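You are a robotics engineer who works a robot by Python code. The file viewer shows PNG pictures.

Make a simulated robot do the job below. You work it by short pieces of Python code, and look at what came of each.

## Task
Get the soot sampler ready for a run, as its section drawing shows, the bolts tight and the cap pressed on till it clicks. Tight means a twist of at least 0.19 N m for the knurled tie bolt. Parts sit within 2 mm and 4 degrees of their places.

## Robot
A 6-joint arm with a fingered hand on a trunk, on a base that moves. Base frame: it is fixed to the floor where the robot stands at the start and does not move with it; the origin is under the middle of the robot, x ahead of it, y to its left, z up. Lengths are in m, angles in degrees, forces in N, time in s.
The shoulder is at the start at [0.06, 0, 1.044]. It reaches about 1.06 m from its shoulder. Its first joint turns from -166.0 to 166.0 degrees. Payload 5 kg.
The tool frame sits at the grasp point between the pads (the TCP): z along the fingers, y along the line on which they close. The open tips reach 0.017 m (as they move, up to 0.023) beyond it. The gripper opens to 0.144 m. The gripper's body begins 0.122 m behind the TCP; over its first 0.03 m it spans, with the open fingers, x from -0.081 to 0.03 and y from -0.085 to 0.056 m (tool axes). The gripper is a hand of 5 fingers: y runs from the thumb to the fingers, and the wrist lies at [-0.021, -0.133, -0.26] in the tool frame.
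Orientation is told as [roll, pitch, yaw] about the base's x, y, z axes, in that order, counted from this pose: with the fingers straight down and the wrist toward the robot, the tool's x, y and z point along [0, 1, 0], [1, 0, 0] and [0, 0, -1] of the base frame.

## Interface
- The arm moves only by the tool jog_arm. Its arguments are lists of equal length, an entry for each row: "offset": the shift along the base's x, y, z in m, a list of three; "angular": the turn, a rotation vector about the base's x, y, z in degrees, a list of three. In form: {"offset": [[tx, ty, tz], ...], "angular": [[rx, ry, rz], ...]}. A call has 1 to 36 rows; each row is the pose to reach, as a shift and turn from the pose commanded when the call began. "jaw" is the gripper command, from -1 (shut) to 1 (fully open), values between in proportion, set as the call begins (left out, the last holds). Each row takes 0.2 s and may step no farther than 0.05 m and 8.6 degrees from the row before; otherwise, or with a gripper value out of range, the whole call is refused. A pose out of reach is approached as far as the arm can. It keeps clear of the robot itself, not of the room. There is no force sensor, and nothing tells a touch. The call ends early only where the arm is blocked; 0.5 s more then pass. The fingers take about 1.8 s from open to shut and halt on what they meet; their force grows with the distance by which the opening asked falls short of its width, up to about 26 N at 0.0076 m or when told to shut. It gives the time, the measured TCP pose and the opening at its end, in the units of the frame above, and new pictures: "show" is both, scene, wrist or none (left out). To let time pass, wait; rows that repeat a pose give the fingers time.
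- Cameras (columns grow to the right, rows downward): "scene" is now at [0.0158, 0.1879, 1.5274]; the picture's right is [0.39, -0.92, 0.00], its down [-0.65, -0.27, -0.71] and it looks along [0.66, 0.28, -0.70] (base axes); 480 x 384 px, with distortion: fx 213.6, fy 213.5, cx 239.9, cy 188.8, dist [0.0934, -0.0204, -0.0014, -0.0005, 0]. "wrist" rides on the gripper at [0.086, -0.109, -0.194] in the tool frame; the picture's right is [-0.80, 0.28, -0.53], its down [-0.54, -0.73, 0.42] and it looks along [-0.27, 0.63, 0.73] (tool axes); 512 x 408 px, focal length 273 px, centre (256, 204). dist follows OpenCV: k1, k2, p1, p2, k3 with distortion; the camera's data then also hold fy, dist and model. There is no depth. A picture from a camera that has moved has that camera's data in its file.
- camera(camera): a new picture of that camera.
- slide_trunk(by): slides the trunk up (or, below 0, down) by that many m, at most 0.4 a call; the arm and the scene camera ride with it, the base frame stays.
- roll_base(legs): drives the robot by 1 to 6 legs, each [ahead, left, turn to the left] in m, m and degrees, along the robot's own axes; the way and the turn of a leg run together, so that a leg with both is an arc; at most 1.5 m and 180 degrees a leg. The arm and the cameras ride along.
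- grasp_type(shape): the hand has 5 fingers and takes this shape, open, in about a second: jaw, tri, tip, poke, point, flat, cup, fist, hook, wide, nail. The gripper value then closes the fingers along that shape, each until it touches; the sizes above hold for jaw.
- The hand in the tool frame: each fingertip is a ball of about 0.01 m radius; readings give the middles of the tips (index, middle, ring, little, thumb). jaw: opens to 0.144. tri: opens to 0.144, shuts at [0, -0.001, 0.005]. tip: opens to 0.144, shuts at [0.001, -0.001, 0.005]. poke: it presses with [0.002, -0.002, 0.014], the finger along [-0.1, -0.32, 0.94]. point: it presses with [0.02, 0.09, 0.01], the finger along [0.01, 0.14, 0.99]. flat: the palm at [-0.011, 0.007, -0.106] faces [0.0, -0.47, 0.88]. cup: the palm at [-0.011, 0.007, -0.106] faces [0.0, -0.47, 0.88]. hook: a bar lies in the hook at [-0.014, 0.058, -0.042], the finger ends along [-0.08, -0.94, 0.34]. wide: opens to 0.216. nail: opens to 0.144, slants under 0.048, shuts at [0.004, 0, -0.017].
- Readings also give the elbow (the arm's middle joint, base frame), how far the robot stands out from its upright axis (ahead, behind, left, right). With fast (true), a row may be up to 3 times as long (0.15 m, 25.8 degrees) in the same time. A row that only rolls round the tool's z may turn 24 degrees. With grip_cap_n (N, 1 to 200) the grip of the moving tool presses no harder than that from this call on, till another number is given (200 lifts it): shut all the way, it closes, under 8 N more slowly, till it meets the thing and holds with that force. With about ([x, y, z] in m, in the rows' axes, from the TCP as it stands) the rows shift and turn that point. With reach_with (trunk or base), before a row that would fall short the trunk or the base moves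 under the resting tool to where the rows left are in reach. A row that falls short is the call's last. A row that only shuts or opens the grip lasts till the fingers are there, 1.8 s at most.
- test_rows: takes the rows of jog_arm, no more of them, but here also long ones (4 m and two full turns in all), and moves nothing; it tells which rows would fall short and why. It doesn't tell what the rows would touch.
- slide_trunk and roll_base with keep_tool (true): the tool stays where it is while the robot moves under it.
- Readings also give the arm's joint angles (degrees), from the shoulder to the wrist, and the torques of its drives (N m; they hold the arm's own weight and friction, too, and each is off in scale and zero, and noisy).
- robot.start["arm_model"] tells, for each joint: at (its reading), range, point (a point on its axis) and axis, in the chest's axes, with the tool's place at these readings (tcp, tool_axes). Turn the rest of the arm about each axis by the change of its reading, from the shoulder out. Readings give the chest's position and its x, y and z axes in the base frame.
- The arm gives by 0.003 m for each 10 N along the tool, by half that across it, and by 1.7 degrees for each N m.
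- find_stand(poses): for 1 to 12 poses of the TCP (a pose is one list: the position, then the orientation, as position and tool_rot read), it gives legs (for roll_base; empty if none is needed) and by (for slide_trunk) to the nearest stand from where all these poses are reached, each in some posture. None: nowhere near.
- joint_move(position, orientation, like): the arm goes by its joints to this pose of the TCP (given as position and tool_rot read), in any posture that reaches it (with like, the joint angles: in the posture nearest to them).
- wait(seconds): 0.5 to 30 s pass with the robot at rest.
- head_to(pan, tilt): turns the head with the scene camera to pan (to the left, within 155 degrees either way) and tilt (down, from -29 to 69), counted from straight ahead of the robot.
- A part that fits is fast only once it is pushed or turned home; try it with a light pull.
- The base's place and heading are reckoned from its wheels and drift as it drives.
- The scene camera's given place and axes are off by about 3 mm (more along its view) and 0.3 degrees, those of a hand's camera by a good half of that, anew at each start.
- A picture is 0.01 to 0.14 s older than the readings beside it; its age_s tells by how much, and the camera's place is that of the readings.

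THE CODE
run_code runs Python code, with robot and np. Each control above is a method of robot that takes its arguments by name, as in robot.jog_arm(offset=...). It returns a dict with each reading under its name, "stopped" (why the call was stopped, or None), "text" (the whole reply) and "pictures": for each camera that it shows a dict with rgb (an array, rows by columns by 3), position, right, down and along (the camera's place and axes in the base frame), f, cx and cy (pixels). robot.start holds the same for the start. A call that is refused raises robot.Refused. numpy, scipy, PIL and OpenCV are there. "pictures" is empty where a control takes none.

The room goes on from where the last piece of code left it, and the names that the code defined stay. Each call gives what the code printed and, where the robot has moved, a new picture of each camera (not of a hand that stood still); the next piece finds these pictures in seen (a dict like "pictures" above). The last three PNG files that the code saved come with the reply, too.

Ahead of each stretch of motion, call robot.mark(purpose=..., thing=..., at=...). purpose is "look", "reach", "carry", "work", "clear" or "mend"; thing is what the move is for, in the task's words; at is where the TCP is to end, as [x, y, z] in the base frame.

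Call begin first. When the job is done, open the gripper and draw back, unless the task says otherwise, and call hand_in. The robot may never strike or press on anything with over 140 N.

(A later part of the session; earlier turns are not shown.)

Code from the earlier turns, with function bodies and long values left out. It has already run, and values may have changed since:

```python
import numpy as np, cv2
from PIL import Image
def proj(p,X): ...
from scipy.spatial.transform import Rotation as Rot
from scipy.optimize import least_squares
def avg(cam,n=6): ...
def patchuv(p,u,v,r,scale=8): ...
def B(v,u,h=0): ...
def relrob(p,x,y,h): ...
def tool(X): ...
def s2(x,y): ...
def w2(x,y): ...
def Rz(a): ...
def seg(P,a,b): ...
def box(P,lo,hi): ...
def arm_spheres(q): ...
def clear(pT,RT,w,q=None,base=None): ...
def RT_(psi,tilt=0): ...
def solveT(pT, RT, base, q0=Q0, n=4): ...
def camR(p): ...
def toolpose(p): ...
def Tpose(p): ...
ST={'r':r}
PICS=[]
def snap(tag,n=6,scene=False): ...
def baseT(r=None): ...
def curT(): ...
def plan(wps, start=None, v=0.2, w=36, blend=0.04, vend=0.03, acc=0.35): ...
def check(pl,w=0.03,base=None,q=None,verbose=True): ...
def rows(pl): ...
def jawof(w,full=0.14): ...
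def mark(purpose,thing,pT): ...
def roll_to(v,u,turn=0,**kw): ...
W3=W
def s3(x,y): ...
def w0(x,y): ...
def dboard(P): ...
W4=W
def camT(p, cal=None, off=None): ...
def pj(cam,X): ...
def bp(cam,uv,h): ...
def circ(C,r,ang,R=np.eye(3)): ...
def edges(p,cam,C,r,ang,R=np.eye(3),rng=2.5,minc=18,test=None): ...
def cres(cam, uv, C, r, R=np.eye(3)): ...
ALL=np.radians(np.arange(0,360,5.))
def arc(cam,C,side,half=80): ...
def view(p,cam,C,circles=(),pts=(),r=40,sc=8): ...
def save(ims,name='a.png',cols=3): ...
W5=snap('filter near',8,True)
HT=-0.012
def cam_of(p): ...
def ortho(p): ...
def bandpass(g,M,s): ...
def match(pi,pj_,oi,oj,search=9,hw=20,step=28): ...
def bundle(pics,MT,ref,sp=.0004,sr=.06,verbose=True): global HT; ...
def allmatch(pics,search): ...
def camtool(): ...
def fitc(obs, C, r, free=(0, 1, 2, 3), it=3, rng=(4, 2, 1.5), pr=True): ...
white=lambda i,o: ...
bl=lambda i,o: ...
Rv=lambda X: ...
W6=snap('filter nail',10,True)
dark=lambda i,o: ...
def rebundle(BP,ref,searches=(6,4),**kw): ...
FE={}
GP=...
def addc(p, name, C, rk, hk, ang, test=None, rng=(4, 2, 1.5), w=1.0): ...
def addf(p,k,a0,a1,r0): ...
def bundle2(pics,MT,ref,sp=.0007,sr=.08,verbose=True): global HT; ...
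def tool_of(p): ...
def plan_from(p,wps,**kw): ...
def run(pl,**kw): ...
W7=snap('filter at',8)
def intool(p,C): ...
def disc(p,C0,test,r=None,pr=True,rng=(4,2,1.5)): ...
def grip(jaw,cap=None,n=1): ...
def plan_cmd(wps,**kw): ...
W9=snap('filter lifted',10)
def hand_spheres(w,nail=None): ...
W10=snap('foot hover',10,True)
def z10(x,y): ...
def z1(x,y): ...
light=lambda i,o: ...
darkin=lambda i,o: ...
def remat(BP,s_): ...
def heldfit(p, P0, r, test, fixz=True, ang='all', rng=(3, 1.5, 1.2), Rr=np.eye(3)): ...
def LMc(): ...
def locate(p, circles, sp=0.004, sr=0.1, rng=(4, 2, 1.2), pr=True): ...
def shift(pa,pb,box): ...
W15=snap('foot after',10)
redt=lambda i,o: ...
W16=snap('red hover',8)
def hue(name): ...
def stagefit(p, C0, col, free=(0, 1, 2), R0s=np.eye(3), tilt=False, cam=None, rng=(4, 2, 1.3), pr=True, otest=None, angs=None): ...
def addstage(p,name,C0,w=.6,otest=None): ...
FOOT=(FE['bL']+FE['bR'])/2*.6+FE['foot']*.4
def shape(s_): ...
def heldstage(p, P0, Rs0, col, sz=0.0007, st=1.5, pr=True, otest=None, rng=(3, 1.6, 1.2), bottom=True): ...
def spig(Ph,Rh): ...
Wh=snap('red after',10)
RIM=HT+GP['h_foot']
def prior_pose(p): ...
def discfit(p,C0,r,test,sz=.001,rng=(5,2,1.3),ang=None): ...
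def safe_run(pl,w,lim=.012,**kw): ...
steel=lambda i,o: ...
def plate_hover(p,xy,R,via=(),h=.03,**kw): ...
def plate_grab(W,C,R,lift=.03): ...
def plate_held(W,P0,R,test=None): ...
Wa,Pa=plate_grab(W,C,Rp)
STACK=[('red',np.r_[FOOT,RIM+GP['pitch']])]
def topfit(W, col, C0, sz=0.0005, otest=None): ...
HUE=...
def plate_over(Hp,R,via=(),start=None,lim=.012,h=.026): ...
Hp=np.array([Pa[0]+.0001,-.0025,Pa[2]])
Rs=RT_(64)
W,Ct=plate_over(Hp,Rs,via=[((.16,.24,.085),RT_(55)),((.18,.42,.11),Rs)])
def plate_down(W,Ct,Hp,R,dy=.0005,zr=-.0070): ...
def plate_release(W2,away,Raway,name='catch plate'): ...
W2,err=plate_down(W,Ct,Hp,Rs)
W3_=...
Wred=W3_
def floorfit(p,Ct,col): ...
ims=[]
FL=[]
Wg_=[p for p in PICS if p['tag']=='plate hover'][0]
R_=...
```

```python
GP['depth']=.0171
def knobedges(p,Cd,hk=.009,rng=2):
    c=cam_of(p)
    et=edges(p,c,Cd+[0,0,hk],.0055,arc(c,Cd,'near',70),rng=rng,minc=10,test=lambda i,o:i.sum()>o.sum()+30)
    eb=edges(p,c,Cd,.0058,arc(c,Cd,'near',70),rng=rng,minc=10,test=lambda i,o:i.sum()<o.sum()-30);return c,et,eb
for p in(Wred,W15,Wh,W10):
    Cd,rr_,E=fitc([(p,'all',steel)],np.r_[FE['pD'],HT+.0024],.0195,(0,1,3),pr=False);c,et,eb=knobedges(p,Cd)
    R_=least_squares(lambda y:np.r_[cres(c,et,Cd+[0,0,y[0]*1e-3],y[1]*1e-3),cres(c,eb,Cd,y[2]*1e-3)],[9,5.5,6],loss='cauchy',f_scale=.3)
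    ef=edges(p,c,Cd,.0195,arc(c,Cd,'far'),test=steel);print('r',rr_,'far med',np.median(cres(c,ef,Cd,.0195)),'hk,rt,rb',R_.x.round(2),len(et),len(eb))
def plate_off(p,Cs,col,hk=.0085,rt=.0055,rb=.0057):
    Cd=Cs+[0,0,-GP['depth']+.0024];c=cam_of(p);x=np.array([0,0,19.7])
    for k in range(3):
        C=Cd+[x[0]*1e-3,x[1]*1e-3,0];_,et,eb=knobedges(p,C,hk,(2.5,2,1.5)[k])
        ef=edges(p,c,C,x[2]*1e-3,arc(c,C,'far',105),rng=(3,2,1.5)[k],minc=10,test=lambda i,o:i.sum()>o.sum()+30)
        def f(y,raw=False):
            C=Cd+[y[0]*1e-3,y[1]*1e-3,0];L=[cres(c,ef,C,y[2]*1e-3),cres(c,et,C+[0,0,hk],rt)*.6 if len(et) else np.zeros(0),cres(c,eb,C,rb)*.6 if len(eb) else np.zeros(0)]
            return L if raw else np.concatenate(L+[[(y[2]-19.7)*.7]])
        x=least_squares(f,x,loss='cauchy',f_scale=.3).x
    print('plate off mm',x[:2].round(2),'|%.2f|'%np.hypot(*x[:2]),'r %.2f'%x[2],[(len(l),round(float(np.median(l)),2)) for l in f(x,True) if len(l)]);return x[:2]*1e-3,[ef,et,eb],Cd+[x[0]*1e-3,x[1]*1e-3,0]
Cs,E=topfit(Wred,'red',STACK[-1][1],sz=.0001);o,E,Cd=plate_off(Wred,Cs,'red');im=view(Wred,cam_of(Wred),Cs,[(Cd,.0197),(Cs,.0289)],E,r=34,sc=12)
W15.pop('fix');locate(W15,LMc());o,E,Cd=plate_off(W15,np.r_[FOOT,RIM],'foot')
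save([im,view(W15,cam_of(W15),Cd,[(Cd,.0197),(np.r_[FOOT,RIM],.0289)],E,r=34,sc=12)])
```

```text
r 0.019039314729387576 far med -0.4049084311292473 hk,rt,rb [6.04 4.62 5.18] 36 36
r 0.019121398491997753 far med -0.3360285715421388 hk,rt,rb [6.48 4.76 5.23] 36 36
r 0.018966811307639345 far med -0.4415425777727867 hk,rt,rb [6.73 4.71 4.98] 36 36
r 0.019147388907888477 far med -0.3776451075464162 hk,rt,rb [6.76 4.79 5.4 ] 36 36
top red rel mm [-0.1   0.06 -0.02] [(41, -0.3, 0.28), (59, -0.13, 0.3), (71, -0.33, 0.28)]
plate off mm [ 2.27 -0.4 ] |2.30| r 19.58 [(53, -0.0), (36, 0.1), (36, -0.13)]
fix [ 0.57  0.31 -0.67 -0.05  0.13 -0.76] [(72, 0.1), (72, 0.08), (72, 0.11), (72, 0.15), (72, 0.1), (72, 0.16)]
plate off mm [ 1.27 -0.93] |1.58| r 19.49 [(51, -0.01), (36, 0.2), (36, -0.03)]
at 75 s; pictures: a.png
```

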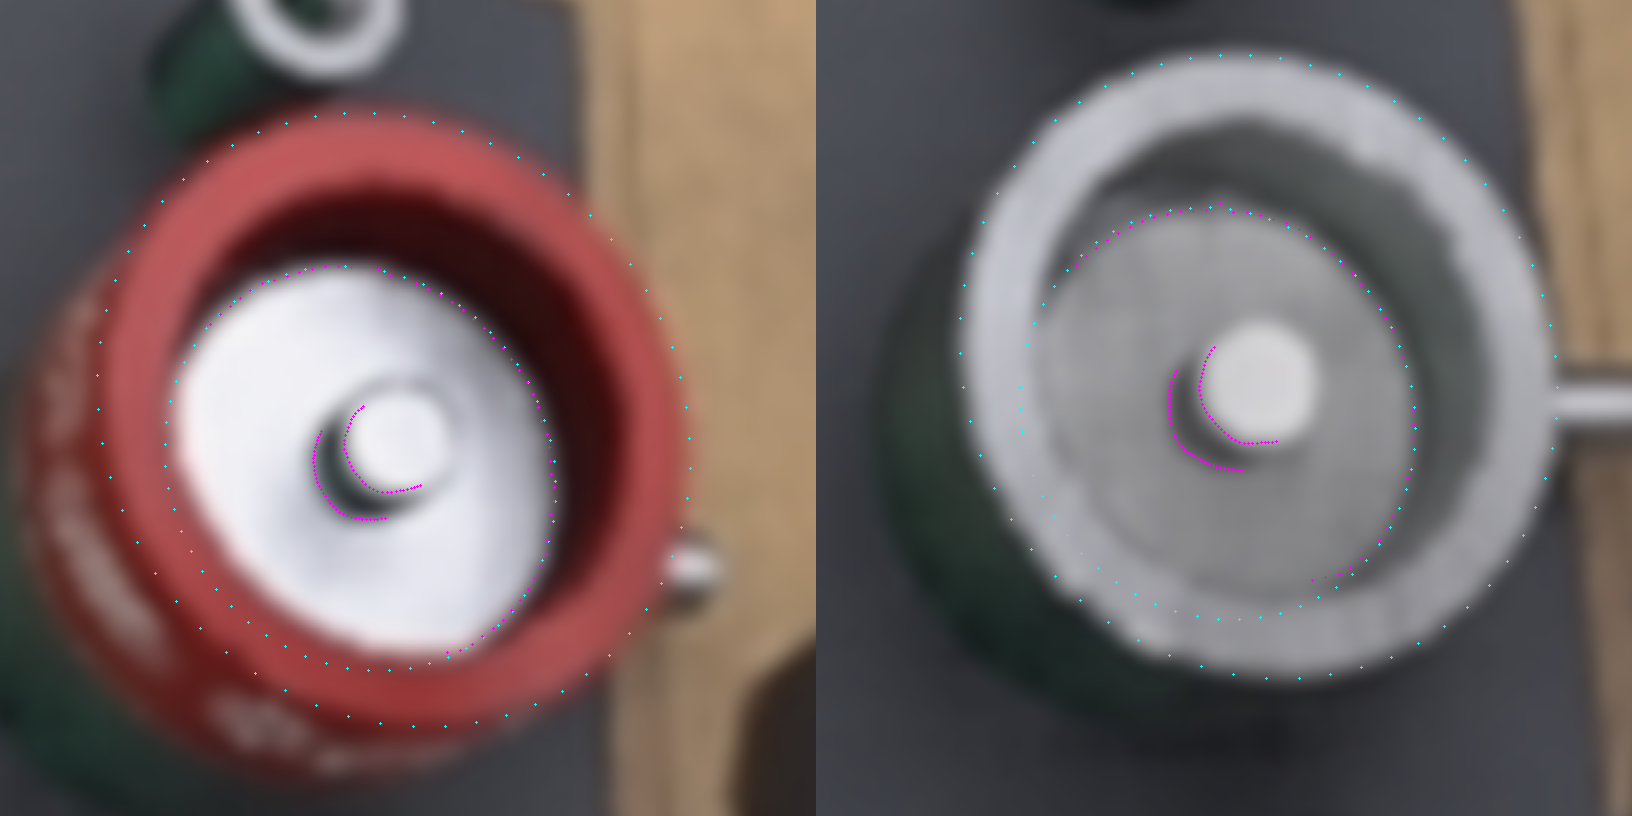

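```python
o,E,Cd=plate_off(Wred,Cs,'red');knobtop=Cd+[0,0,.009]
IDXT=np.array([0,.0473,.0060+.0092])   # lowest point of the index at an opening of 74 mm
R=RT_(68);mark('mend','catch plate',knobtop-R@IDXT)
shape('tip')
pl=plan_from(Wred,[(knobtop+[0,0,.035]-R@IDXT,R),(knobtop+[0,0,.004]-R@IDXT,R)],v=.06,vend=.02);safe_run(pl,.1,jaw=jawof(.072))
Wn=snap('nudge over',10);locate(Wn,LMc());ft=np.array(ST['r']['fingertips']);x,Rt=tool_of(Wn);print('index ball rel knob top mm',(x+Rt@ft[0]-knobtop)*1e3,ft[0])
save([view(Wn,cam_of(Wn),knobtop,[(knobtop,.006),(Cs,.0289),(x+Rt@ft[0],.0092,Rt@Rv(ft[0]))],r=40,sc=10)])
```

```text
plate off mm [ 2.27 -0.4 ] |2.30| r 19.58 [(53, -0.0), (36, 0.1), (36, -0.13)]
shape tip None 75.7 [[0.0001, 0.0782, 0.0042], [-0.0116, -0.0051, -0.0674], [-0.0344, -0.0105, -0.0787], [-0.0514, -0.0124, -0.0875], [0.0014, -0.0799, 0.0023]]
rows 6 ikerr 0.00 maxdq 3 q_end [ -10.   -3.    0.  142.   51.   42. -119.] elbow max 142 q6 min 42 q7 -119..-105 {}
stopped None t 77.4 at [0.1649 0.4832 0.0603] err mm [ 0.7 -0.8 -1.4] deg [-0.16  0.1  -0.35] w 0.0741 q [-9.3, -2.9, 0.0, 142.3, 50.6, 41.4, -119.0]
fix [-0.61  0.65  1.71 -0.64  0.15  0.56] [(72, 0.15), (69, 0.1), (66, 0.2), (59, 0.16), (72, 0.23)]
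index ball rel knob top mm [ 0.0416 -0.5402 13.2367] [0.0001 0.047  0.006 ]
at 77 s; pictures: scene, wrist, a.png
```

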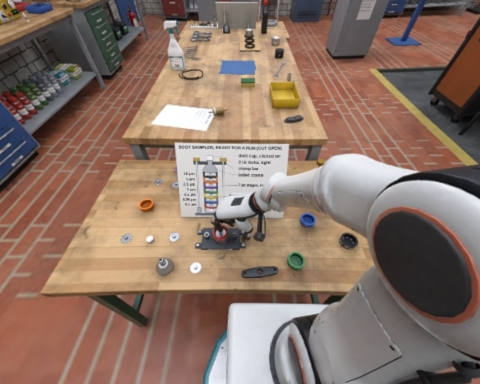

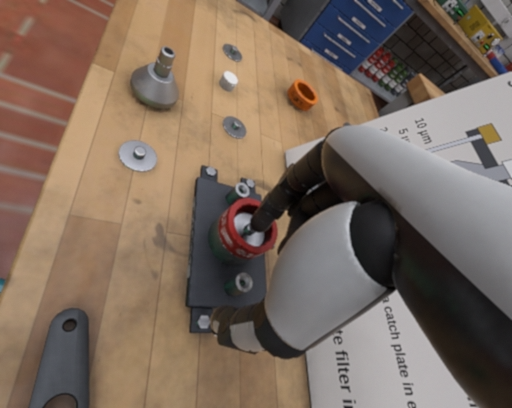

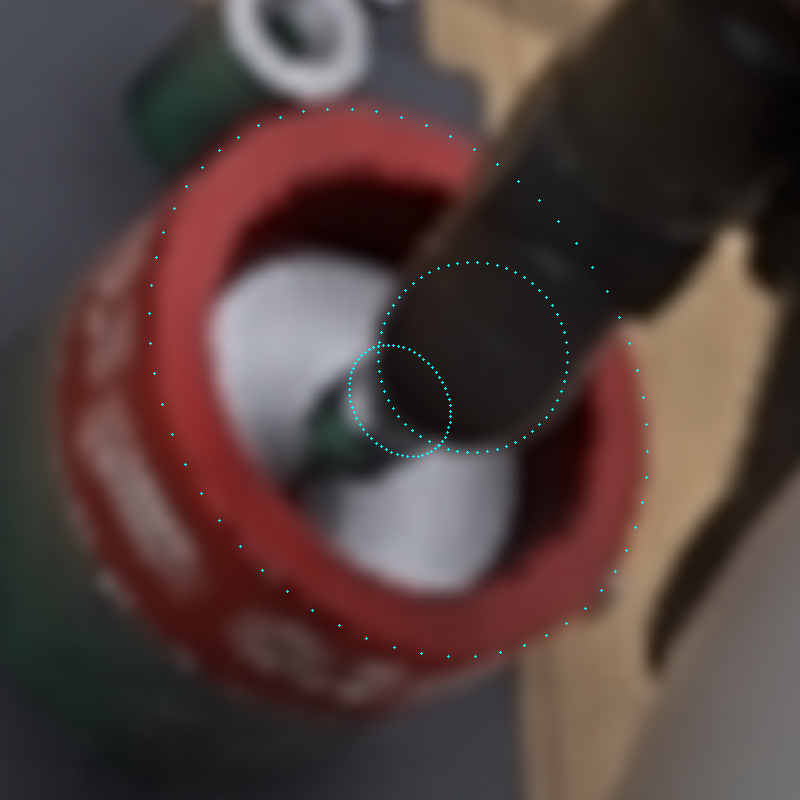

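```python
def plate_off2(p,Cs):
    Cd=Cs+[0,0,-GP['depth']+.0024];c=cam_of(p);x=np.zeros(2)
    for k in range(3):
        C=Cd+[x[0]*1e-3,x[1]*1e-3,0];ef=edges(p,c,C,.0196,arc(c,C,'far',108),rng=(3,2,1.2)[k],minc=10,test=lambda i,o:i.sum()>o.sum()+60 and i[2]>=i[0]-5)
        R_=least_squares(lambda y:cres(c,ef,Cd+[y[0]*1e-3,y[1]*1e-3,0],.0196),x,loss='cauchy',f_scale=.25);x=R_.x
    print('plate off mm',x.round(2),'|%.2f|'%np.hypot(*x),len(ef),'mad %.2f'%np.median(np.abs(R_.fun)));return x*1e-3,ef
Cs2,E=topfit(Wn,'red',STACK[-1][1],sz=.0002);plate_off2(Wn,Cs2)
x,Rt=tool_of(Wn);z=x+[0,0,-.0049]
pl=(( x,Rt),[(x+[0,0,-.003],Rt),(z,Rt),(z,Rt),(z+[-.0013,.0003,0],Rt),(z+[-.0026,.0006,0],Rt)]);run(pl)
Wn2=snap('nudged',10);locate(Wn2,LMc());Cs2,E=topfit(Wn2,'red',STACK[-1][1],sz=.0002);o,ef=plate_off2(Wn2,Cs2)
print('index shift',shift(Wn,Wn2,(262,190,290,215)),ST['r']['fingertips'][0],(tool_of(Wn2)[0]-x)*1e3)
save([view(p,cam_of(p),Cs,[],[e_],r=40,sc=10) for p,e_ in[(Wn,[]),(Wn2,ef)] if len(e_)]+[view(Wn,cam_of(Wn),Cs,r=40,sc=10)])
```

```text
top red rel mm [-0.01  0.18 -0.03] [(38, -0.16, 0.37), (41, -0.03, 0.29), (51, -0.31, 0.44)]
plate off mm [ 2.45 -0.44] |2.49| 37 mad 0.10
stopped None t 78.7 at [0.1616 0.4846 0.057 ] err mm [-0.   0.1 -0. ] deg [ 0.5  -0.14 -0.09] w 0.0747 q [-9.3, -2.8, 0.0, 143.1, 52.5, 41.0, -120.7]
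fix [-0.02  0.13  1.01 -1.41 -0.71  0.66] [(70, 0.1), (72, 0.15), (48, 0.16), (59, 0.11), (52, 0.22)]
top red rel mm [-0.2  -0.03 -0.04] [(38, -0.18, 0.44), (48, -0.13, 0.44), (54, -0.2, 0.41)]
plate off mm [ 2.58 -0.35] |2.61| 35 mad 0.08
index shift (array([0.71, 0.24]), 0.976) [-0.0014, 0.0473, 0.0063] [-2.5389  0.6561 -3.9231]
at 79 s; pictures: scene, wrist, a.png
```

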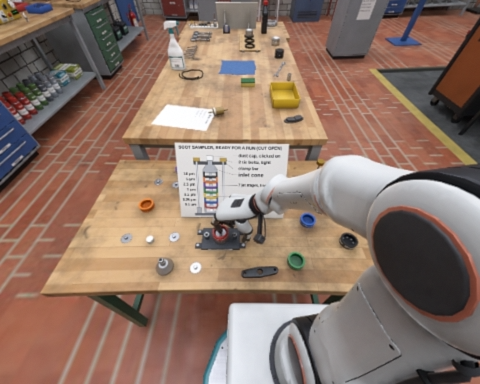

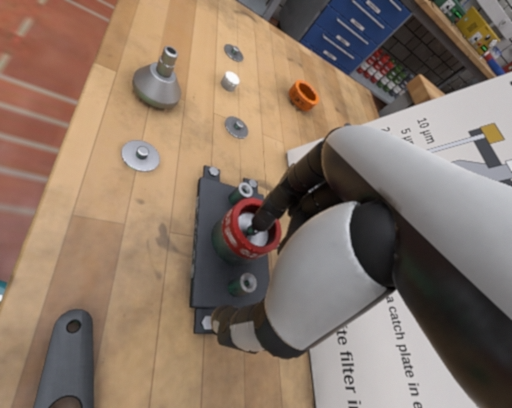

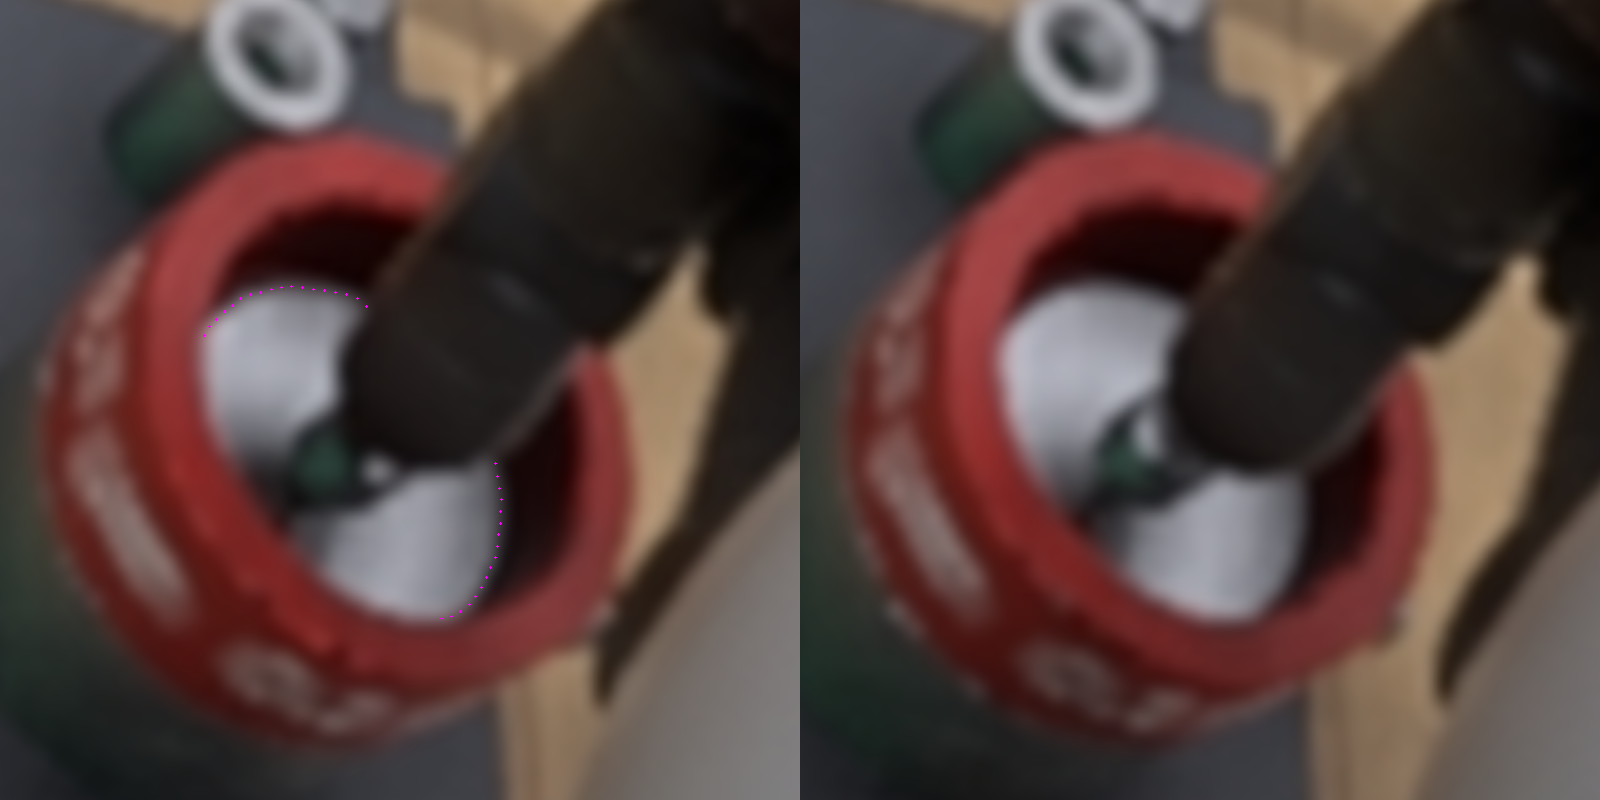

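```python
x,Rt=tool_of(Wn2)
pl=((x,Rt),[(x+[-.0012,.0002,0],Rt),(x+[-.0025,.0004,0],Rt)]);run(pl)
Wn3=snap('nudged2',10);locate(Wn3,LMc());Cs2,E=topfit(Wn3,'red',STACK[-1][1],sz=.0002);o,ef=plate_off2(Wn3,Cs2)
print('index shift',shift(Wn,Wn3,(262,190,290,215)),ST['r']['fingertips'][0],(tool_of(Wn3)[0]-x)*1e3)
save([view(Wn3,cam_of(Wn3),Cs,[],[ef],r=40,sc=10)])
```

```text
stopped None t 79.6 at [0.1587 0.4852 0.0575] err mm [-0.5  0.3 -0.6] deg [-0.03  0.15  0.03] w 0.0747 q [-9.5, -3.2, 0.0, 143.5, 52.3, 40.8, -120.3]
fix [ 0.15 -0.4   0.34 -0.59 -0.35 -0.33] [(72, 0.19), (72, 0.12), (53, 0.21), (57, 0.11), (44, 0.23)]
top red rel mm [-0.2   0.03 -0.05] [(41, -0.12, 0.36), (32, -0.15, 0.28), (53, -0.22, 0.54)]
plate off mm [ 2.68 -0.27] |2.70| 34 mad 0.08
index shift (array([ 0.7 , -1.09]), 0.969) [0.0003, 0.0474, 0.0066] [-2.7514  0.1951 -0.22  ]
at 80 s; pictures: scene, wrist, a.png
```

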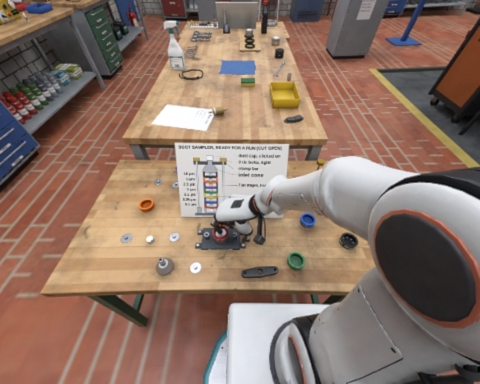

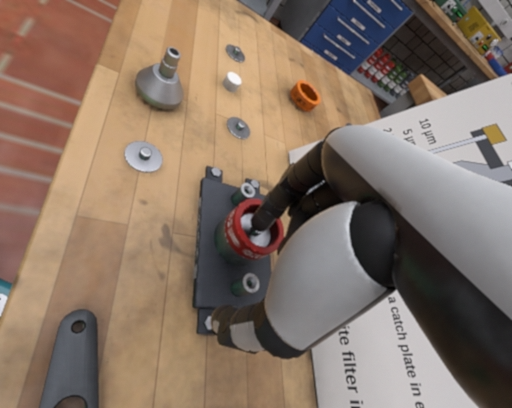

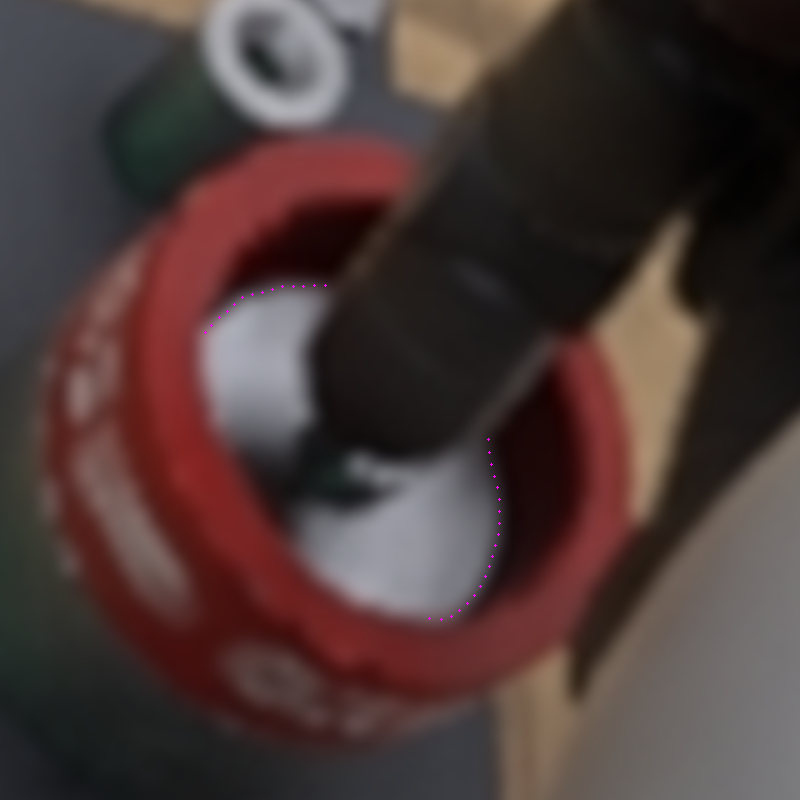

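```python
BALL=np.array([.0001,.047,.006]);dn=np.array([.986,-.164,0]);x,Rt=tool_of(Wn3);R=RT_(68);Cs=(Cs+Cs2)/2
at=lambda r_,h:Cs+dn*r_*1e-3+[0,0,h*1e-3]-R@BALL
print((x+Rt@BALL-Cs)*1e3)
pl=((x,Rt),[(x+[0,0,.003],R),(at(6,7.5),R),(at(12,6.5),R),(at(12.9,4.5),R),(at(12.9,2.8),R),(at(12.7,1.8),R),(at(11.8,1.7),R),(at(10.9,1.7),R)]);run(pl)
Wn4=snap('nudged3',10);locate(Wn4,LMc());Cs2,E=topfit(Wn4,'red',STACK[-1][1],sz=.0002);o,ef=plate_off2(Wn4,Cs2)
x,Rt=tool_of(Wn4);print('index shift',shift(Wn,Wn4,(262,190,290,215)),ST['r']['fingertips'][0],(x+Rt@BALL-Cs)*1e3)
save([view(Wn4,cam_of(Wn4),Cs,[(Cs+[0,0,-.0057],.006)],[ef],r=40,sc=10)])
```

```text
[-2.8915 -0.047   3.6923]
stopped None t 81.3 at [0.1735 0.4841 0.0553] err mm [ 0.6  1.2 -0.7] deg [ 0.14 -0.    0.19] w 0.0743 q [-8.7, -0.5, 0.0, 141.0, 51.9, 41.5, -121.5]
fix [ 0.06 -0.78 -0.23 -0.81 -0.28 -0.37] [(72, 0.21), (70, 0.15), (51, 0.17), (59, 0.14), (72, 0.2)]
top red rel mm [-0.16 -0.11 -0.05] [(40, -0.08, 0.35), (45, -0.18, 0.36), (57, -0.38, 0.39)]
plate off mm [1.18 0.12] |1.18| 37 mad 0.09
index shift (array([ 0.12, -0.03]), 0.985) [0.0003, 0.0474, 0.0066] [11.3963 -1.5048  0.8691]
at 81 s; pictures: scene, wrist, a.png
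```

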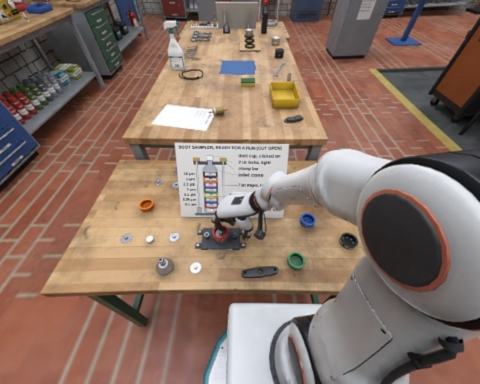

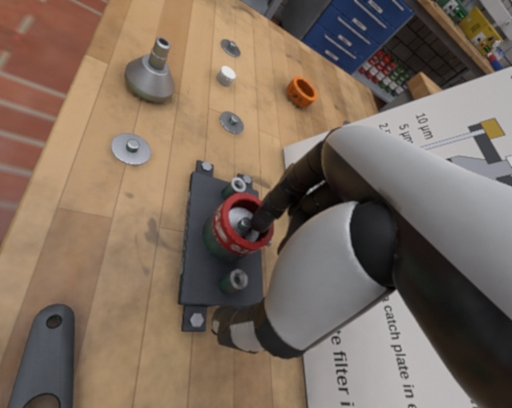

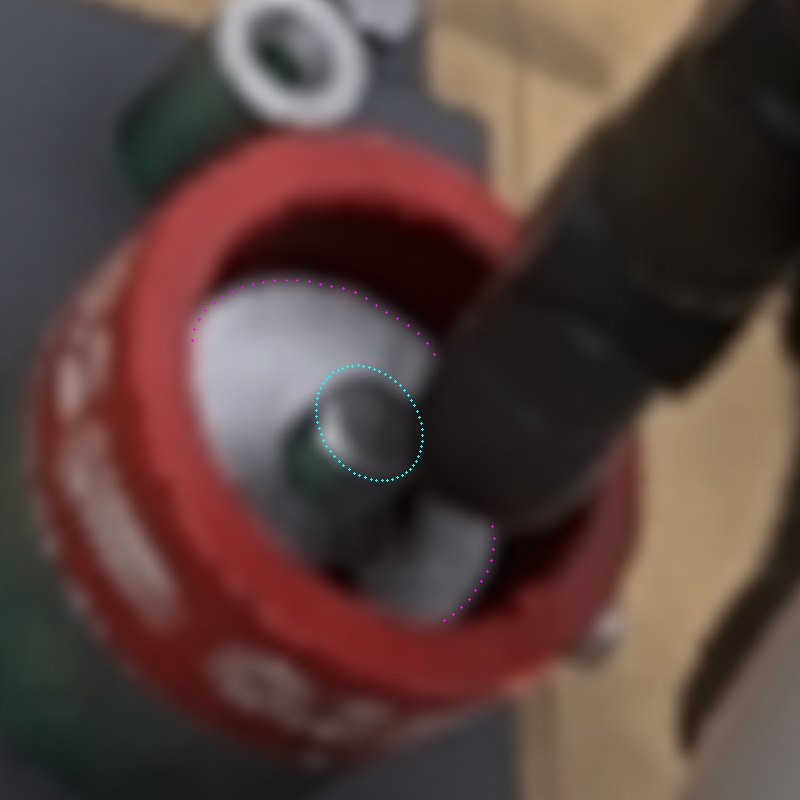

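```python
PAD=np.array([0,-.0018,.0048])
def stage_hover(p,col,xy,R,via=(),h=.035,lim=.012,otest=None,start=None,**kw):
    g=np.r_[xy,HT+.017]-R@PAD;mark('reach',col+' jet stage',g)
    pl=plan(list(via)+[(g+[0,0,h+.03],R),(g+[0,0,h],R)],start=start or tool_of(p),v=.22,blend=.05);safe_run(pl,.076,lim,jaw=jawof(.073),**kw)
    W=snap(col+' hover',8);prior_pose(W);C0=np.r_[xy,HT+GP['h_stage']]
    C,_,E=stagefit(W,C0,col,(0,1),rng=(6,2,1.3),otest=otest);C3,_,E=stagefit(W,C,col,otest=otest);C=(C+C3)/2
    save([view(W,cam_of(W),C,[],E,r=55,sc=6)]);return W,C
x,Rt=tool_of(Wn4);Rk=RT_(60)
print({psi:clear(np.r_[FE['blue'],HT+.021],RT_(psi),.076) for psi in(45,60,70)})
W,C=stage_hover(Wn4,'blue',FE['blue'],Rk,via=[(x+[.001,0,.045],Rt),((.19,.30,.11),RT_(63))])
```

```text
{45: {'bolt1': 0.034, 'bolt2': 0.069, 'holder': 0.032, 'board': 0.033}, 60: {'bolt1': 0.036, 'bolt2': 0.066, 'holder': 0.031, 'board': 0.029}, 70: {'bolt1': 0.039, 'bolt2': 0.055, 'holder': 0.033, 'board': 0.029}}
rows 12 ikerr 0.00 maxdq 8 q_end [  32.   18.    0.  119.   29.   65. -141.] elbow max 140 q6 min 43 q7 -141..-113 {'bolt1': 0.031, 'bolt2': 0.056, 'board': 0.035}
stopped None t 84.3 at [0.2575 0.1884 0.0466] err mm [-0.2  0.8 -0.7] deg [0.08 0.07 0.12] w 0.0747 q [31.7, 17.7, 0.0, 118.8, 29.4, 65.0, -141.0]
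blue C [256.78 185.94  16.89] tilt [0. 0.] [(71, -0.12, 0.15), (37, -0.36, 0.35), (120, -0.3, 0.32)]
blue C [257.93 186.44  14.99] tilt [0. 0.] [(71, 0.05, 0.14), (39, -0.07, 0.43), (120, -0.15, 0.33)]
at 84 s; pictures: scene, wrist, a.png
```

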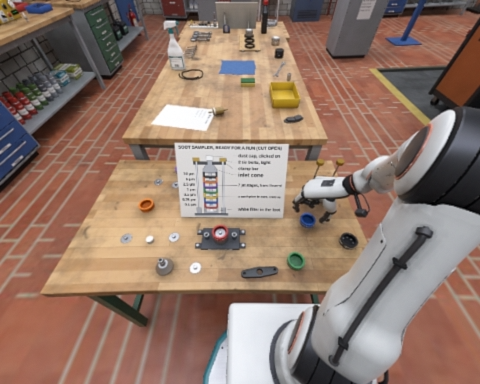

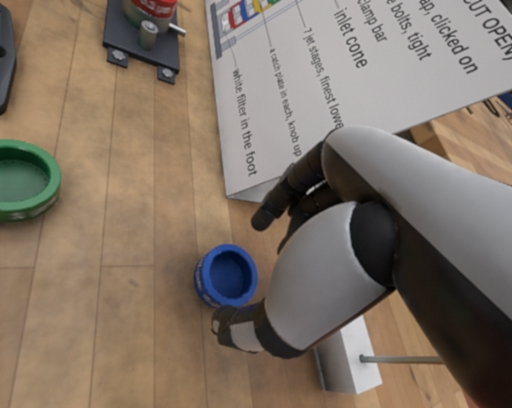

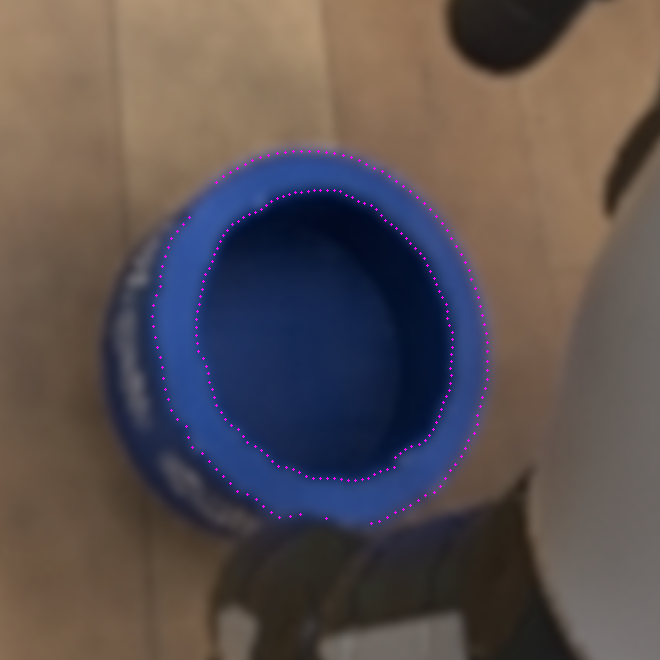

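```python
def stage_grab(W,C,col,R,otest=None,lim=.008):
    g=C-[0,0,.0093]-R@PAD
    pl=plan_from(W,[(g+[0,0,.015],R),(g,R)],v=.07);safe_run(pl,.074,lim)
    Rs0=R.T;P0=R.T@(C-g);Wa=snap(col+' at',8);Pa,Ra,E=heldstage(Wa,P0,Rs0,col,otest=otest)
    assert np.abs(Pa-P0).max()<.002,'off'
    grip(-1,8);assert ST['r']['grip_width']>.045
    Wb=snap(col+' gripped',8);P0=P0+Rs0[:,2]*((Pa-P0)@Rs0[:,2])*.5;Pb,Rb,E=heldstage(Wb,P0,Rs0,col,sz=.0003,otest=otest)
    ST['held']=dict(col=col,P0=P0,Rs0=Rs0,L=[(Pb,Rb)],otest=otest,W=Wb);return view(Wb,camtool(),np.zeros(3),[],E,r=60,sc=6)
def stage_over(R,via,gap=.006,lim=.012,start=None):
    H=ST['held'];col,Ct=STACK[-1];SP=spig(*H['L'][-1]);hov=Ct+[0,0,gap]-R@SP;mark('carry',H['col']+' jet stage',hov-[0,0,gap+.0046])
    pl=plan(list(via)+[(hov+[0,0,.045],R),(hov,R)],start=start or ST['cmd'],v=.22,blend=.05);safe_run(pl,.055,lim)
    return stage_look()
def stage_look():
    H=ST['held'];col,Ct=STACK[-1]
    W=snap(H['col']+' over',10);El=locate(W,LMc());Ph,Rh,E=heldstage(W,H['P0'],H['Rs0'],H['col'],sz=.0003,otest=H['otest']);x,Rt=tool_of(W);H['L'].append((Ph,Rh))
    SP=(spig(*H['L'][0])+spig(Ph,Rh))/2;H['SP']=SP
    print('spigot - bore mm',(x+Rt@spig(Ph,Rh)-Ct)*1e3,'avg',(x+Rt@SP-Ct)*1e3,'axis',Rt@Rh[:,2],'shift',shift(H['W'],W,(228,240,250,280)))
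    return W,view(W,cam_of(W),x,[(Ct,GP['ro'])],E,r=60,sc=6)
C=np.array([.25705,.18605,.0165])
im=stage_grab(W,C,'blue',Rk);Rs=RT_(66)
W,im2=stage_over(Rs,[(ST['cmd'][0]+[-.005,0,.06],Rk),((.19,.36,.125),RT_(64))])
save([im,im2])
```

```text
rows 4 ikerr 0.00 maxdq 1 q_end [  32.   22.    0.  119.   33.   61. -144.] elbow max 119 q6 min 61 q7 -144..-142 {'bolt1': 0.035, 'bolt2': 0.059, 'holder': 0.03, 'board': 0.029}
stopped None t 85.6 at [0.2574 0.1868 0.0112] err mm [-0.5 -0.8 -0.8] deg [0.03 0.04 0.07] w 0.0747 q [31.7, 21.8, 0.0, 119.1, 33.0, 61.3, -144.0]
held top [ 0.41 -1.2  -3.87] d [ 0.04  0.64 -0.63 -0.55 -0.57] [(28, 0.26, 0.15), (33, -0.06, 0.26), (98, -0.33, 0.44), (28, -0.17, 0.32)]
grip None 87.3 0.0524 [0.0004, 0.0353, 0.0051] [-0.012, -0.0057, -0.0763] [0.0002, -0.0365, 0.0041]
held top [ 0.37  0.25 -4.11] d [ 0.78  1.89 -0.08 -0.44 -0.46] [(30, 0.23, 0.31), (34, -0.07, 0.32), (96, -0.22, 0.49), (28, -0.11, 0.32)]
rows 14 ikerr 0.00 maxdq 7 q_end [ -17.   -2.    0.  138.   50.   37. -108.] elbow max 138 q6 min 37 q7 -143..-100 {'bolt1': 0.036, 'holder': 0.041, 'board': 0.039}
stopped None t 90.6 at [0.1793 0.5279 0.0774] err mm [-0.5 -0.1  0.9] deg [-0.14 -0.16 -0.23] w 0.0527 q [-16.6, -2.1, 0.0, 138.5, 50.6, 36.5, -107.8]
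fix [ 0.45 -0.09 -1.3  -0.01  0.43  0.27] [(72, 0.11), (55, 0.09), (72, 0.09), (72, 0.2), (72, 0.11), (72, 0.2)]
held top [ 0.44  0.02 -4.21] d [ 0.38  1.79  0.03 -0.06  0.99] [(26, 0.03, 0.27), (33, 0.03, 0.36), (95, -0.42, 0.42), (25, 0.09, 0.18)]
spigot - bore mm [-0.976  -0.2851  5.654 ] avg [-0.5572 -0.2481  5.5996] axis [0.0148 0.0053 0.9999] shift (array([ 0.94, -0.63]), 0.966)
at 91 s; pictures: scene, wrist, a.png
```

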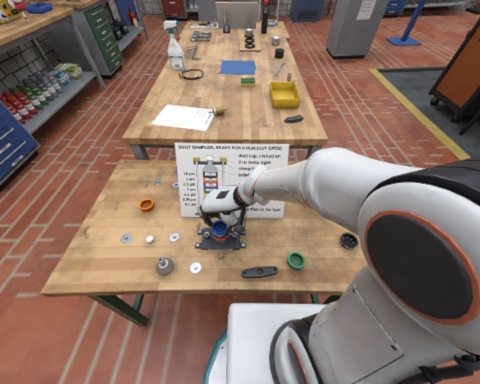

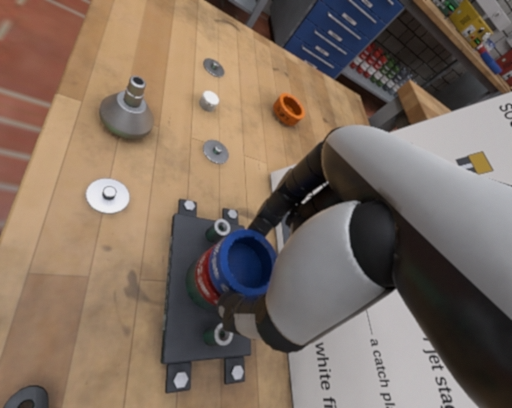

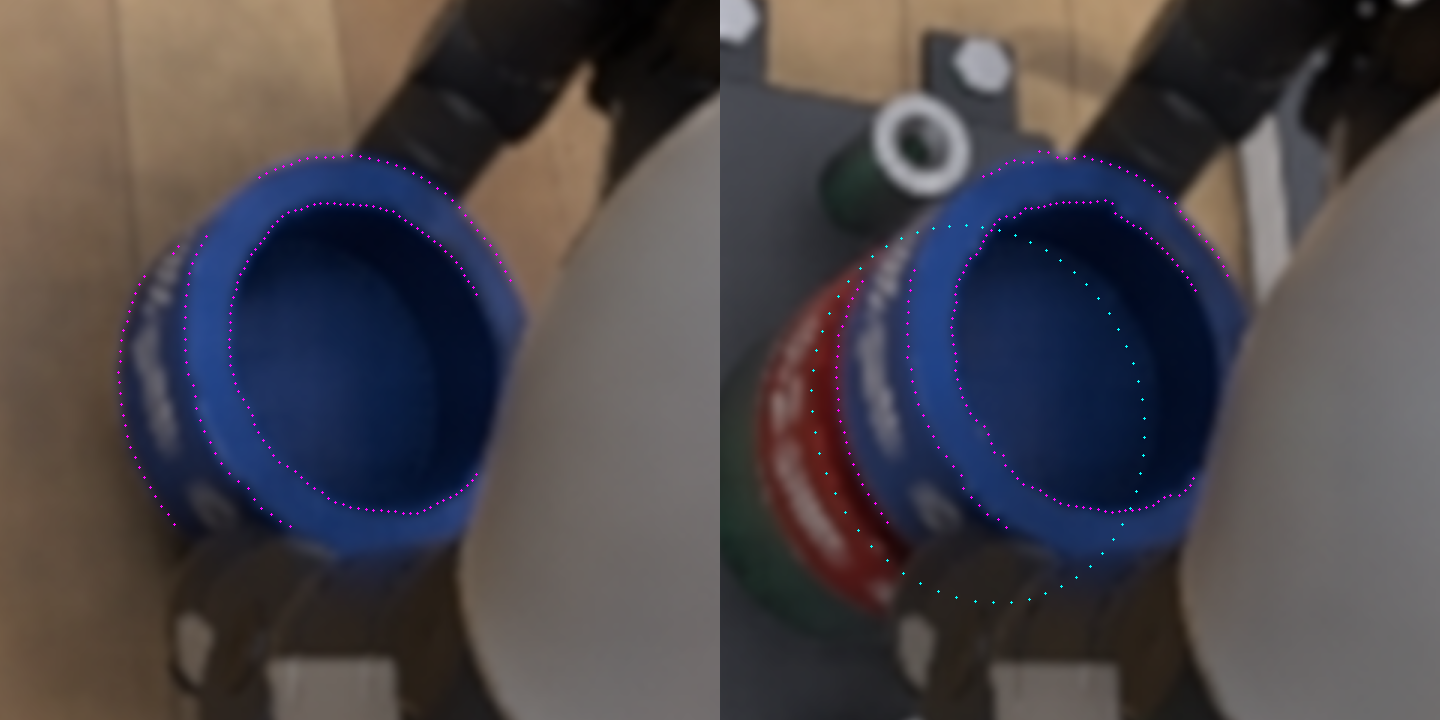

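```python
def stage_down(W,extra=.0002):
    H=ST['held'];col,Ct=STACK[-1];x,Rt=tool_of(W);d=Ct-(x+Rt@H['SP']);sd=GP['h_stage']-GP['pitch']
    pl=plan_from(W,[(x+[d[0],d[1],d[2]*.5],None),(x+d-[0,0,sd+extra],None)],v=.018,vend=.015,blend=.001);run(pl)
    W2=snap(H['col']+' seated',10);locate(W2,LMc());Ph,Rh,E=heldstage(W2,H['P0'],H['Rs0'],H['col'],sz=.0005,otest=H['otest']);x,Rt=tool_of(W2)
    res=x+Rt@spig(Ph,Rh)-Ct;print('spigot - bore mm',res*1e3,'avg',(x+Rt@H['SP']-Ct)*1e3,'axis',Rt@Rh[:,2],'shift',shift(W,W2,(234,240,262,280)),'thumb',shift(W,W2,(222,300,262,330)))
    return W2,res,view(W2,camtool(),np.zeros(3),r=60,sc=6)
def stage_release(W2,away,Raway):
    H=ST['held'];x,Rt=tool_of(W2);mark('clear',H['col']+' jet stage',x+away);grip(jawof(.072))
    Wg=snap(H['col']+' released',6);im=view(Wg,camtool(),np.zeros(3),r=60,sc=6)
    pl=plan_from(W2,[(x+[0,0,.035],None),(x+away,Raway)],v=.12);safe_run(pl,.075)
    Wh=snap(H['col']+' after',10);locate(Wh,LMc());C0=STACK[-1][1]+[0,0,GP['pitch']]
    C,Rr,E=stagefit(Wh,C0,H['col'],tilt=True,otest=H['otest']);print('free fit rel',(C-C0)*1e3)
    C,E=topfit(Wh,H['col'],C0,sz=.0001,otest=H['otest']);STACK.append((H['col'],np.r_[C[:2],C0[2]]));print('vs foot',(C[:2]-FOOT)*1e3)
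    return Wh,[im,view(Wh,cam_of(Wh),C-[0,0,.015],[(STACK[-2][1],GP['ro'])],E,r=45,sc=8)]
W2,res,im=stage_down(W)
if res[2]<-.0038 and np.hypot(*res[:2])<.002:
    Wh,ims=stage_release(W2,[-.01,-.03,.07],RT_(70));save([im]+ims)
else: save([im])
```

```text
stopped None t 91.5 at [0.1813 0.5285 0.0662] err mm [1.2 0.4 0.8] deg [ 0.06 -0.   -0.17] w 0.0533 q [-16.6, -0.6, 0.0, 138.8, 53.5, 35.5, -110.7]
fix [-0.31 -0.72  0.07 -0.5   0.32  2.91] [(72, 0.14), (48, 0.07), (72, 0.1), (72, 0.19), (72, 0.09), (72, 0.26)]
held top [-0.42  0.6  -4.16] d [ 1.16  1.89 -0.02  0.12  2.53] [(29, 0.09, 0.24), (33, 0.17, 0.43), (95, -0.4, 0.45), (29, 0.07, 0.31)]
spigot - bore mm [ 0.4875  0.0787 -4.2111] avg [ 0.6028 -0.072  -4.2341] axis [0.0421 0.0044 0.9991] shift (array([0.63, 0.61]), 0.989) thumb (array([0.46, 0.08]), 0.987)
grip None 93.2 0.0728 [-0.0004, 0.0462, 0.0058] [-0.0122, -0.0048, -0.0679] [-0.0014, -0.049, 0.0045]
rows 5 ikerr 0.00 maxdq 6 q_end [ -11.  -10.    0.  136.   35.   51. -105.] elbow max 138 q6 min 37 q7 -107..-103 {}
stopped None t 94.7 at [0.1693 0.4971 0.1353] err mm [-1.5 -0.9 -0.9] deg [-0.01  0.23  0.12] w 0.0729 q [-11.0, -10.1, 0.0, 136.3, 34.9, 51.0, -105.3]
fix [ 0.55  0.56  0.46 -0.09 -0.53  0.18] [(72, 0.17), (72, 0.05), (72, 0.11), (56, 0.15), (72, 0.09), (72, 0.16)]
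blue C [180.28 528.21  68.66] tilt [0.26 0.16] [(71, 0.01, 0.24), (41, -0.43, 0.27), (116, 0.06, 0.25)]
free fit rel [ 0.4817 -0.0068 -1.093 ]
top blue rel mm [-0.14 -0.32 -0.02] [(42, -0.34, 0.25), (67, -0.1, 0.25), (117, -0.01, 0.29)]
vs foot [-0.1393 -0.3197]
at 95 s; pictures: scene, wrist
```

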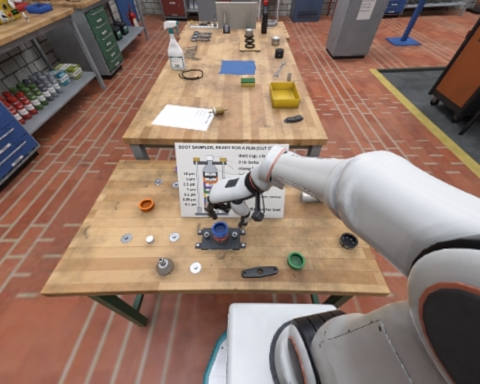

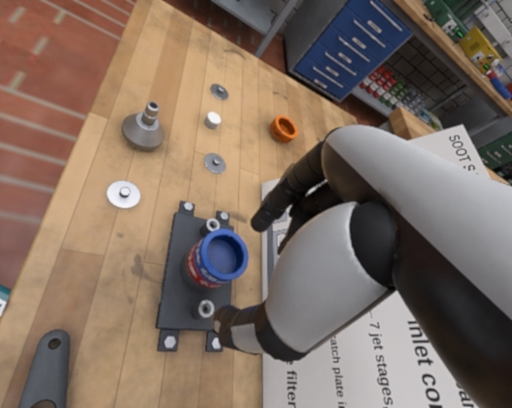

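View /workdir/runs/start0/a.png

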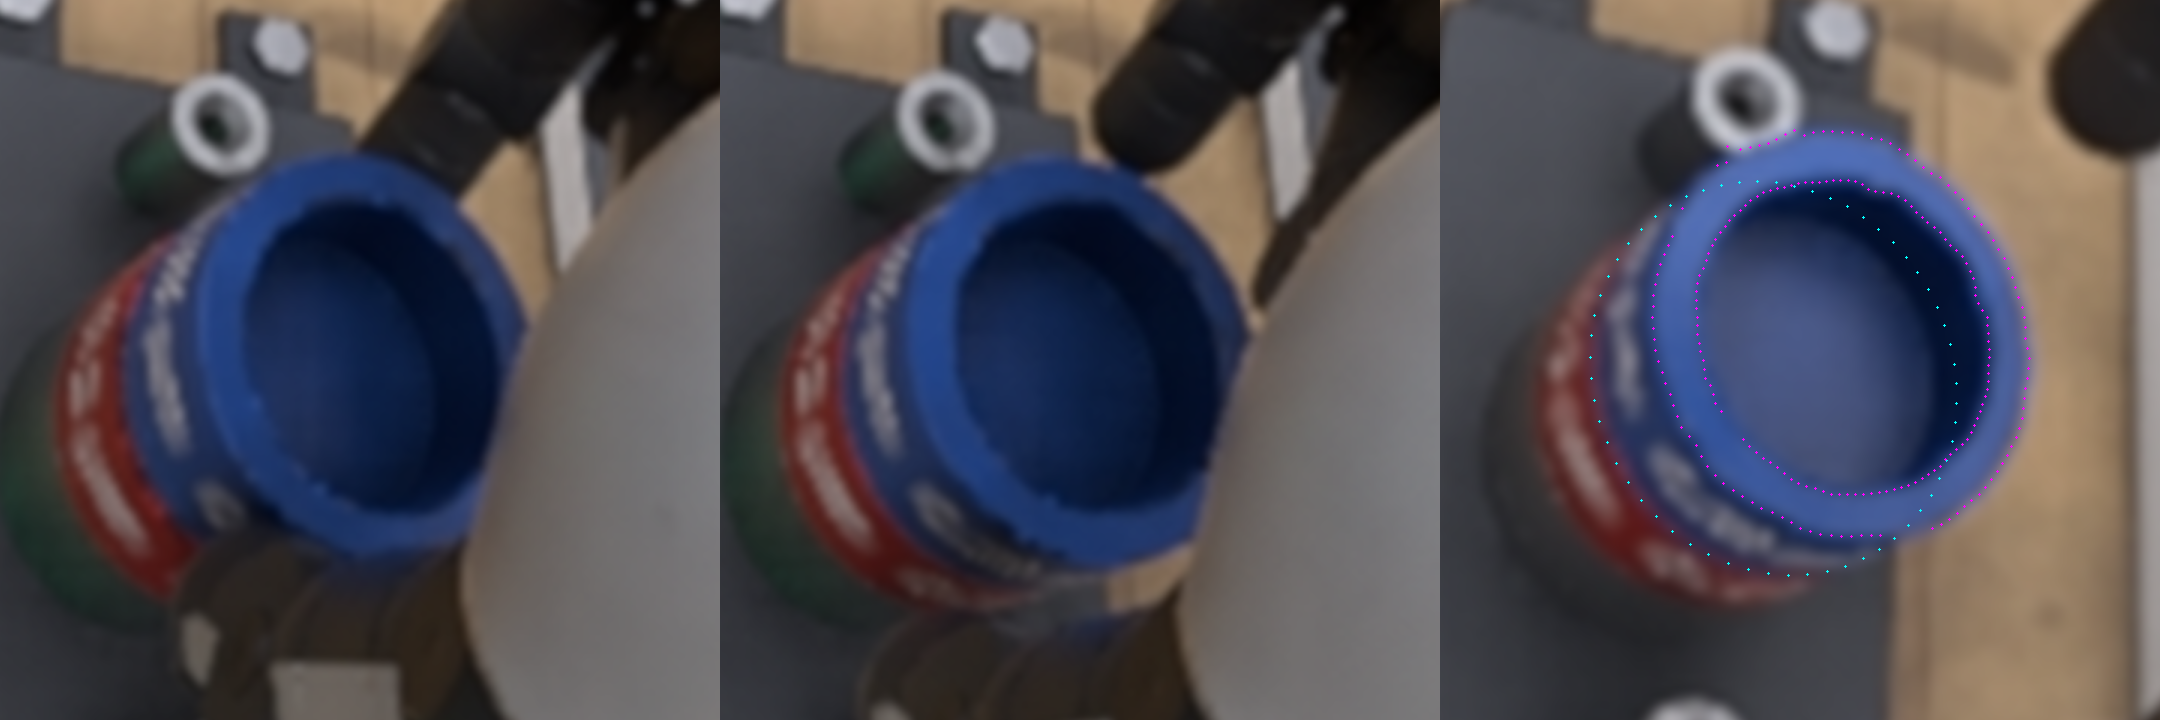

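```python
Wblue=Wh
Sx=avg('scene',2);q=np.array(ST['r']['joint angles']);b=baseT()
def overlay(S,q,b,p,w,box,sc):
    x,R=tool_of(p);H=hand_spheres(w);A_=arm_spheres(q);P=np.vstack([H[:,:3]@R.T+x,A_[:,:3]@Rz(b[2]).T+[b[0],b[1],b[3]]]);r_=np.r_[H[:,3],A_[:,3]]
    im=np.array(Image.fromarray(S['rgb']).crop(box).resize(((box[2]-box[0])*sc,(box[3]-box[1])*sc),Image.LANCZOS))
    for X,r1 in zip(P,r_):
        Xb=B(*X);d=Xb-S['position']
        if d@S['along']<.12: continue
        Rr=Rot.align_vectors([d/np.linalg.norm(d)],[[0,0,1]])[0].as_matrix();uv=(proj(S,circ(Xb,r1,ALL,Rr))-box[:2]+.5)*sc
        cv2.polylines(im,[uv.astype(np.int32)],True,(0,255,255),1)
    return im
save([overlay(Sx,q,b,Wh,.073,(190,120,480,300),6)])
for p,uv,h,n in[(W7,(373,108),.016,'yellow'),(W6,(349,115),.016,'yellow'),(W7,(377,68),.016,'purple'),(W6,(357,78),.016,'purple'),(W5,(354,89),.016,'purple'),(W4,(326,117),.016,'purple')]:
    C=bp(cam_of(p),uv,h)[0];C,_,E=stagefit(p,C,n,(0,1),rng=(4,2,1.3))
save([cv2.convertScaleAbs(patchuv(p,u,v,30,9),alpha=1.4) for p,u,v in[(W4,285,185),(W6,320,143),(W9,318,145),(W7,340,125)]],'b.png',2)
print(bp(cam_of(W4),(283,185),HT+.002),bp(cam_of(W6),(318,141),HT+.002))
```

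```text
yellow C [557.36 561.11  16.  ] tilt [0. 0.] [(69, -0.01, 0.91), (41, 0.79, 0.18), (115, -0.37, 0.42)]
yellow C [552.95 548.92  16.  ] tilt [0. 0.] [(44, 0.0, 0.44), (10, 0.42, 0.23), (26, 1.2, 0.79)]
purple C [551.52 746.05  16.  ] tilt [0. 0.] [(71, -0.39, 0.48), (41, -0.14, 0.24), (92, -0.19, 0.82)]
purple C [550.91 745.33  16.  ] tilt [0. 0.] [(71, -0.28, 0.54), (41, -0.22, 0.22), (79, -0.1, 0.66)]
purple C [551.71 745.09  16.  ] tilt [0. 0.] [(71, -0.63, 0.47), (41, -0.29, 0.24), (86, -0.17, 0.63)]
purple C [551.5  746.03  16.  ] tilt [0. 0.] [(53, -0.46, 0.55), (41, -0.24, 0.16), (104, -0.58, 0.49)]
[[ 0.5177  0.4543 -0.0074]] [[ 0.5134  0.4527 -0.0074]]
at 95 s; pictures: a.png, b.png
```

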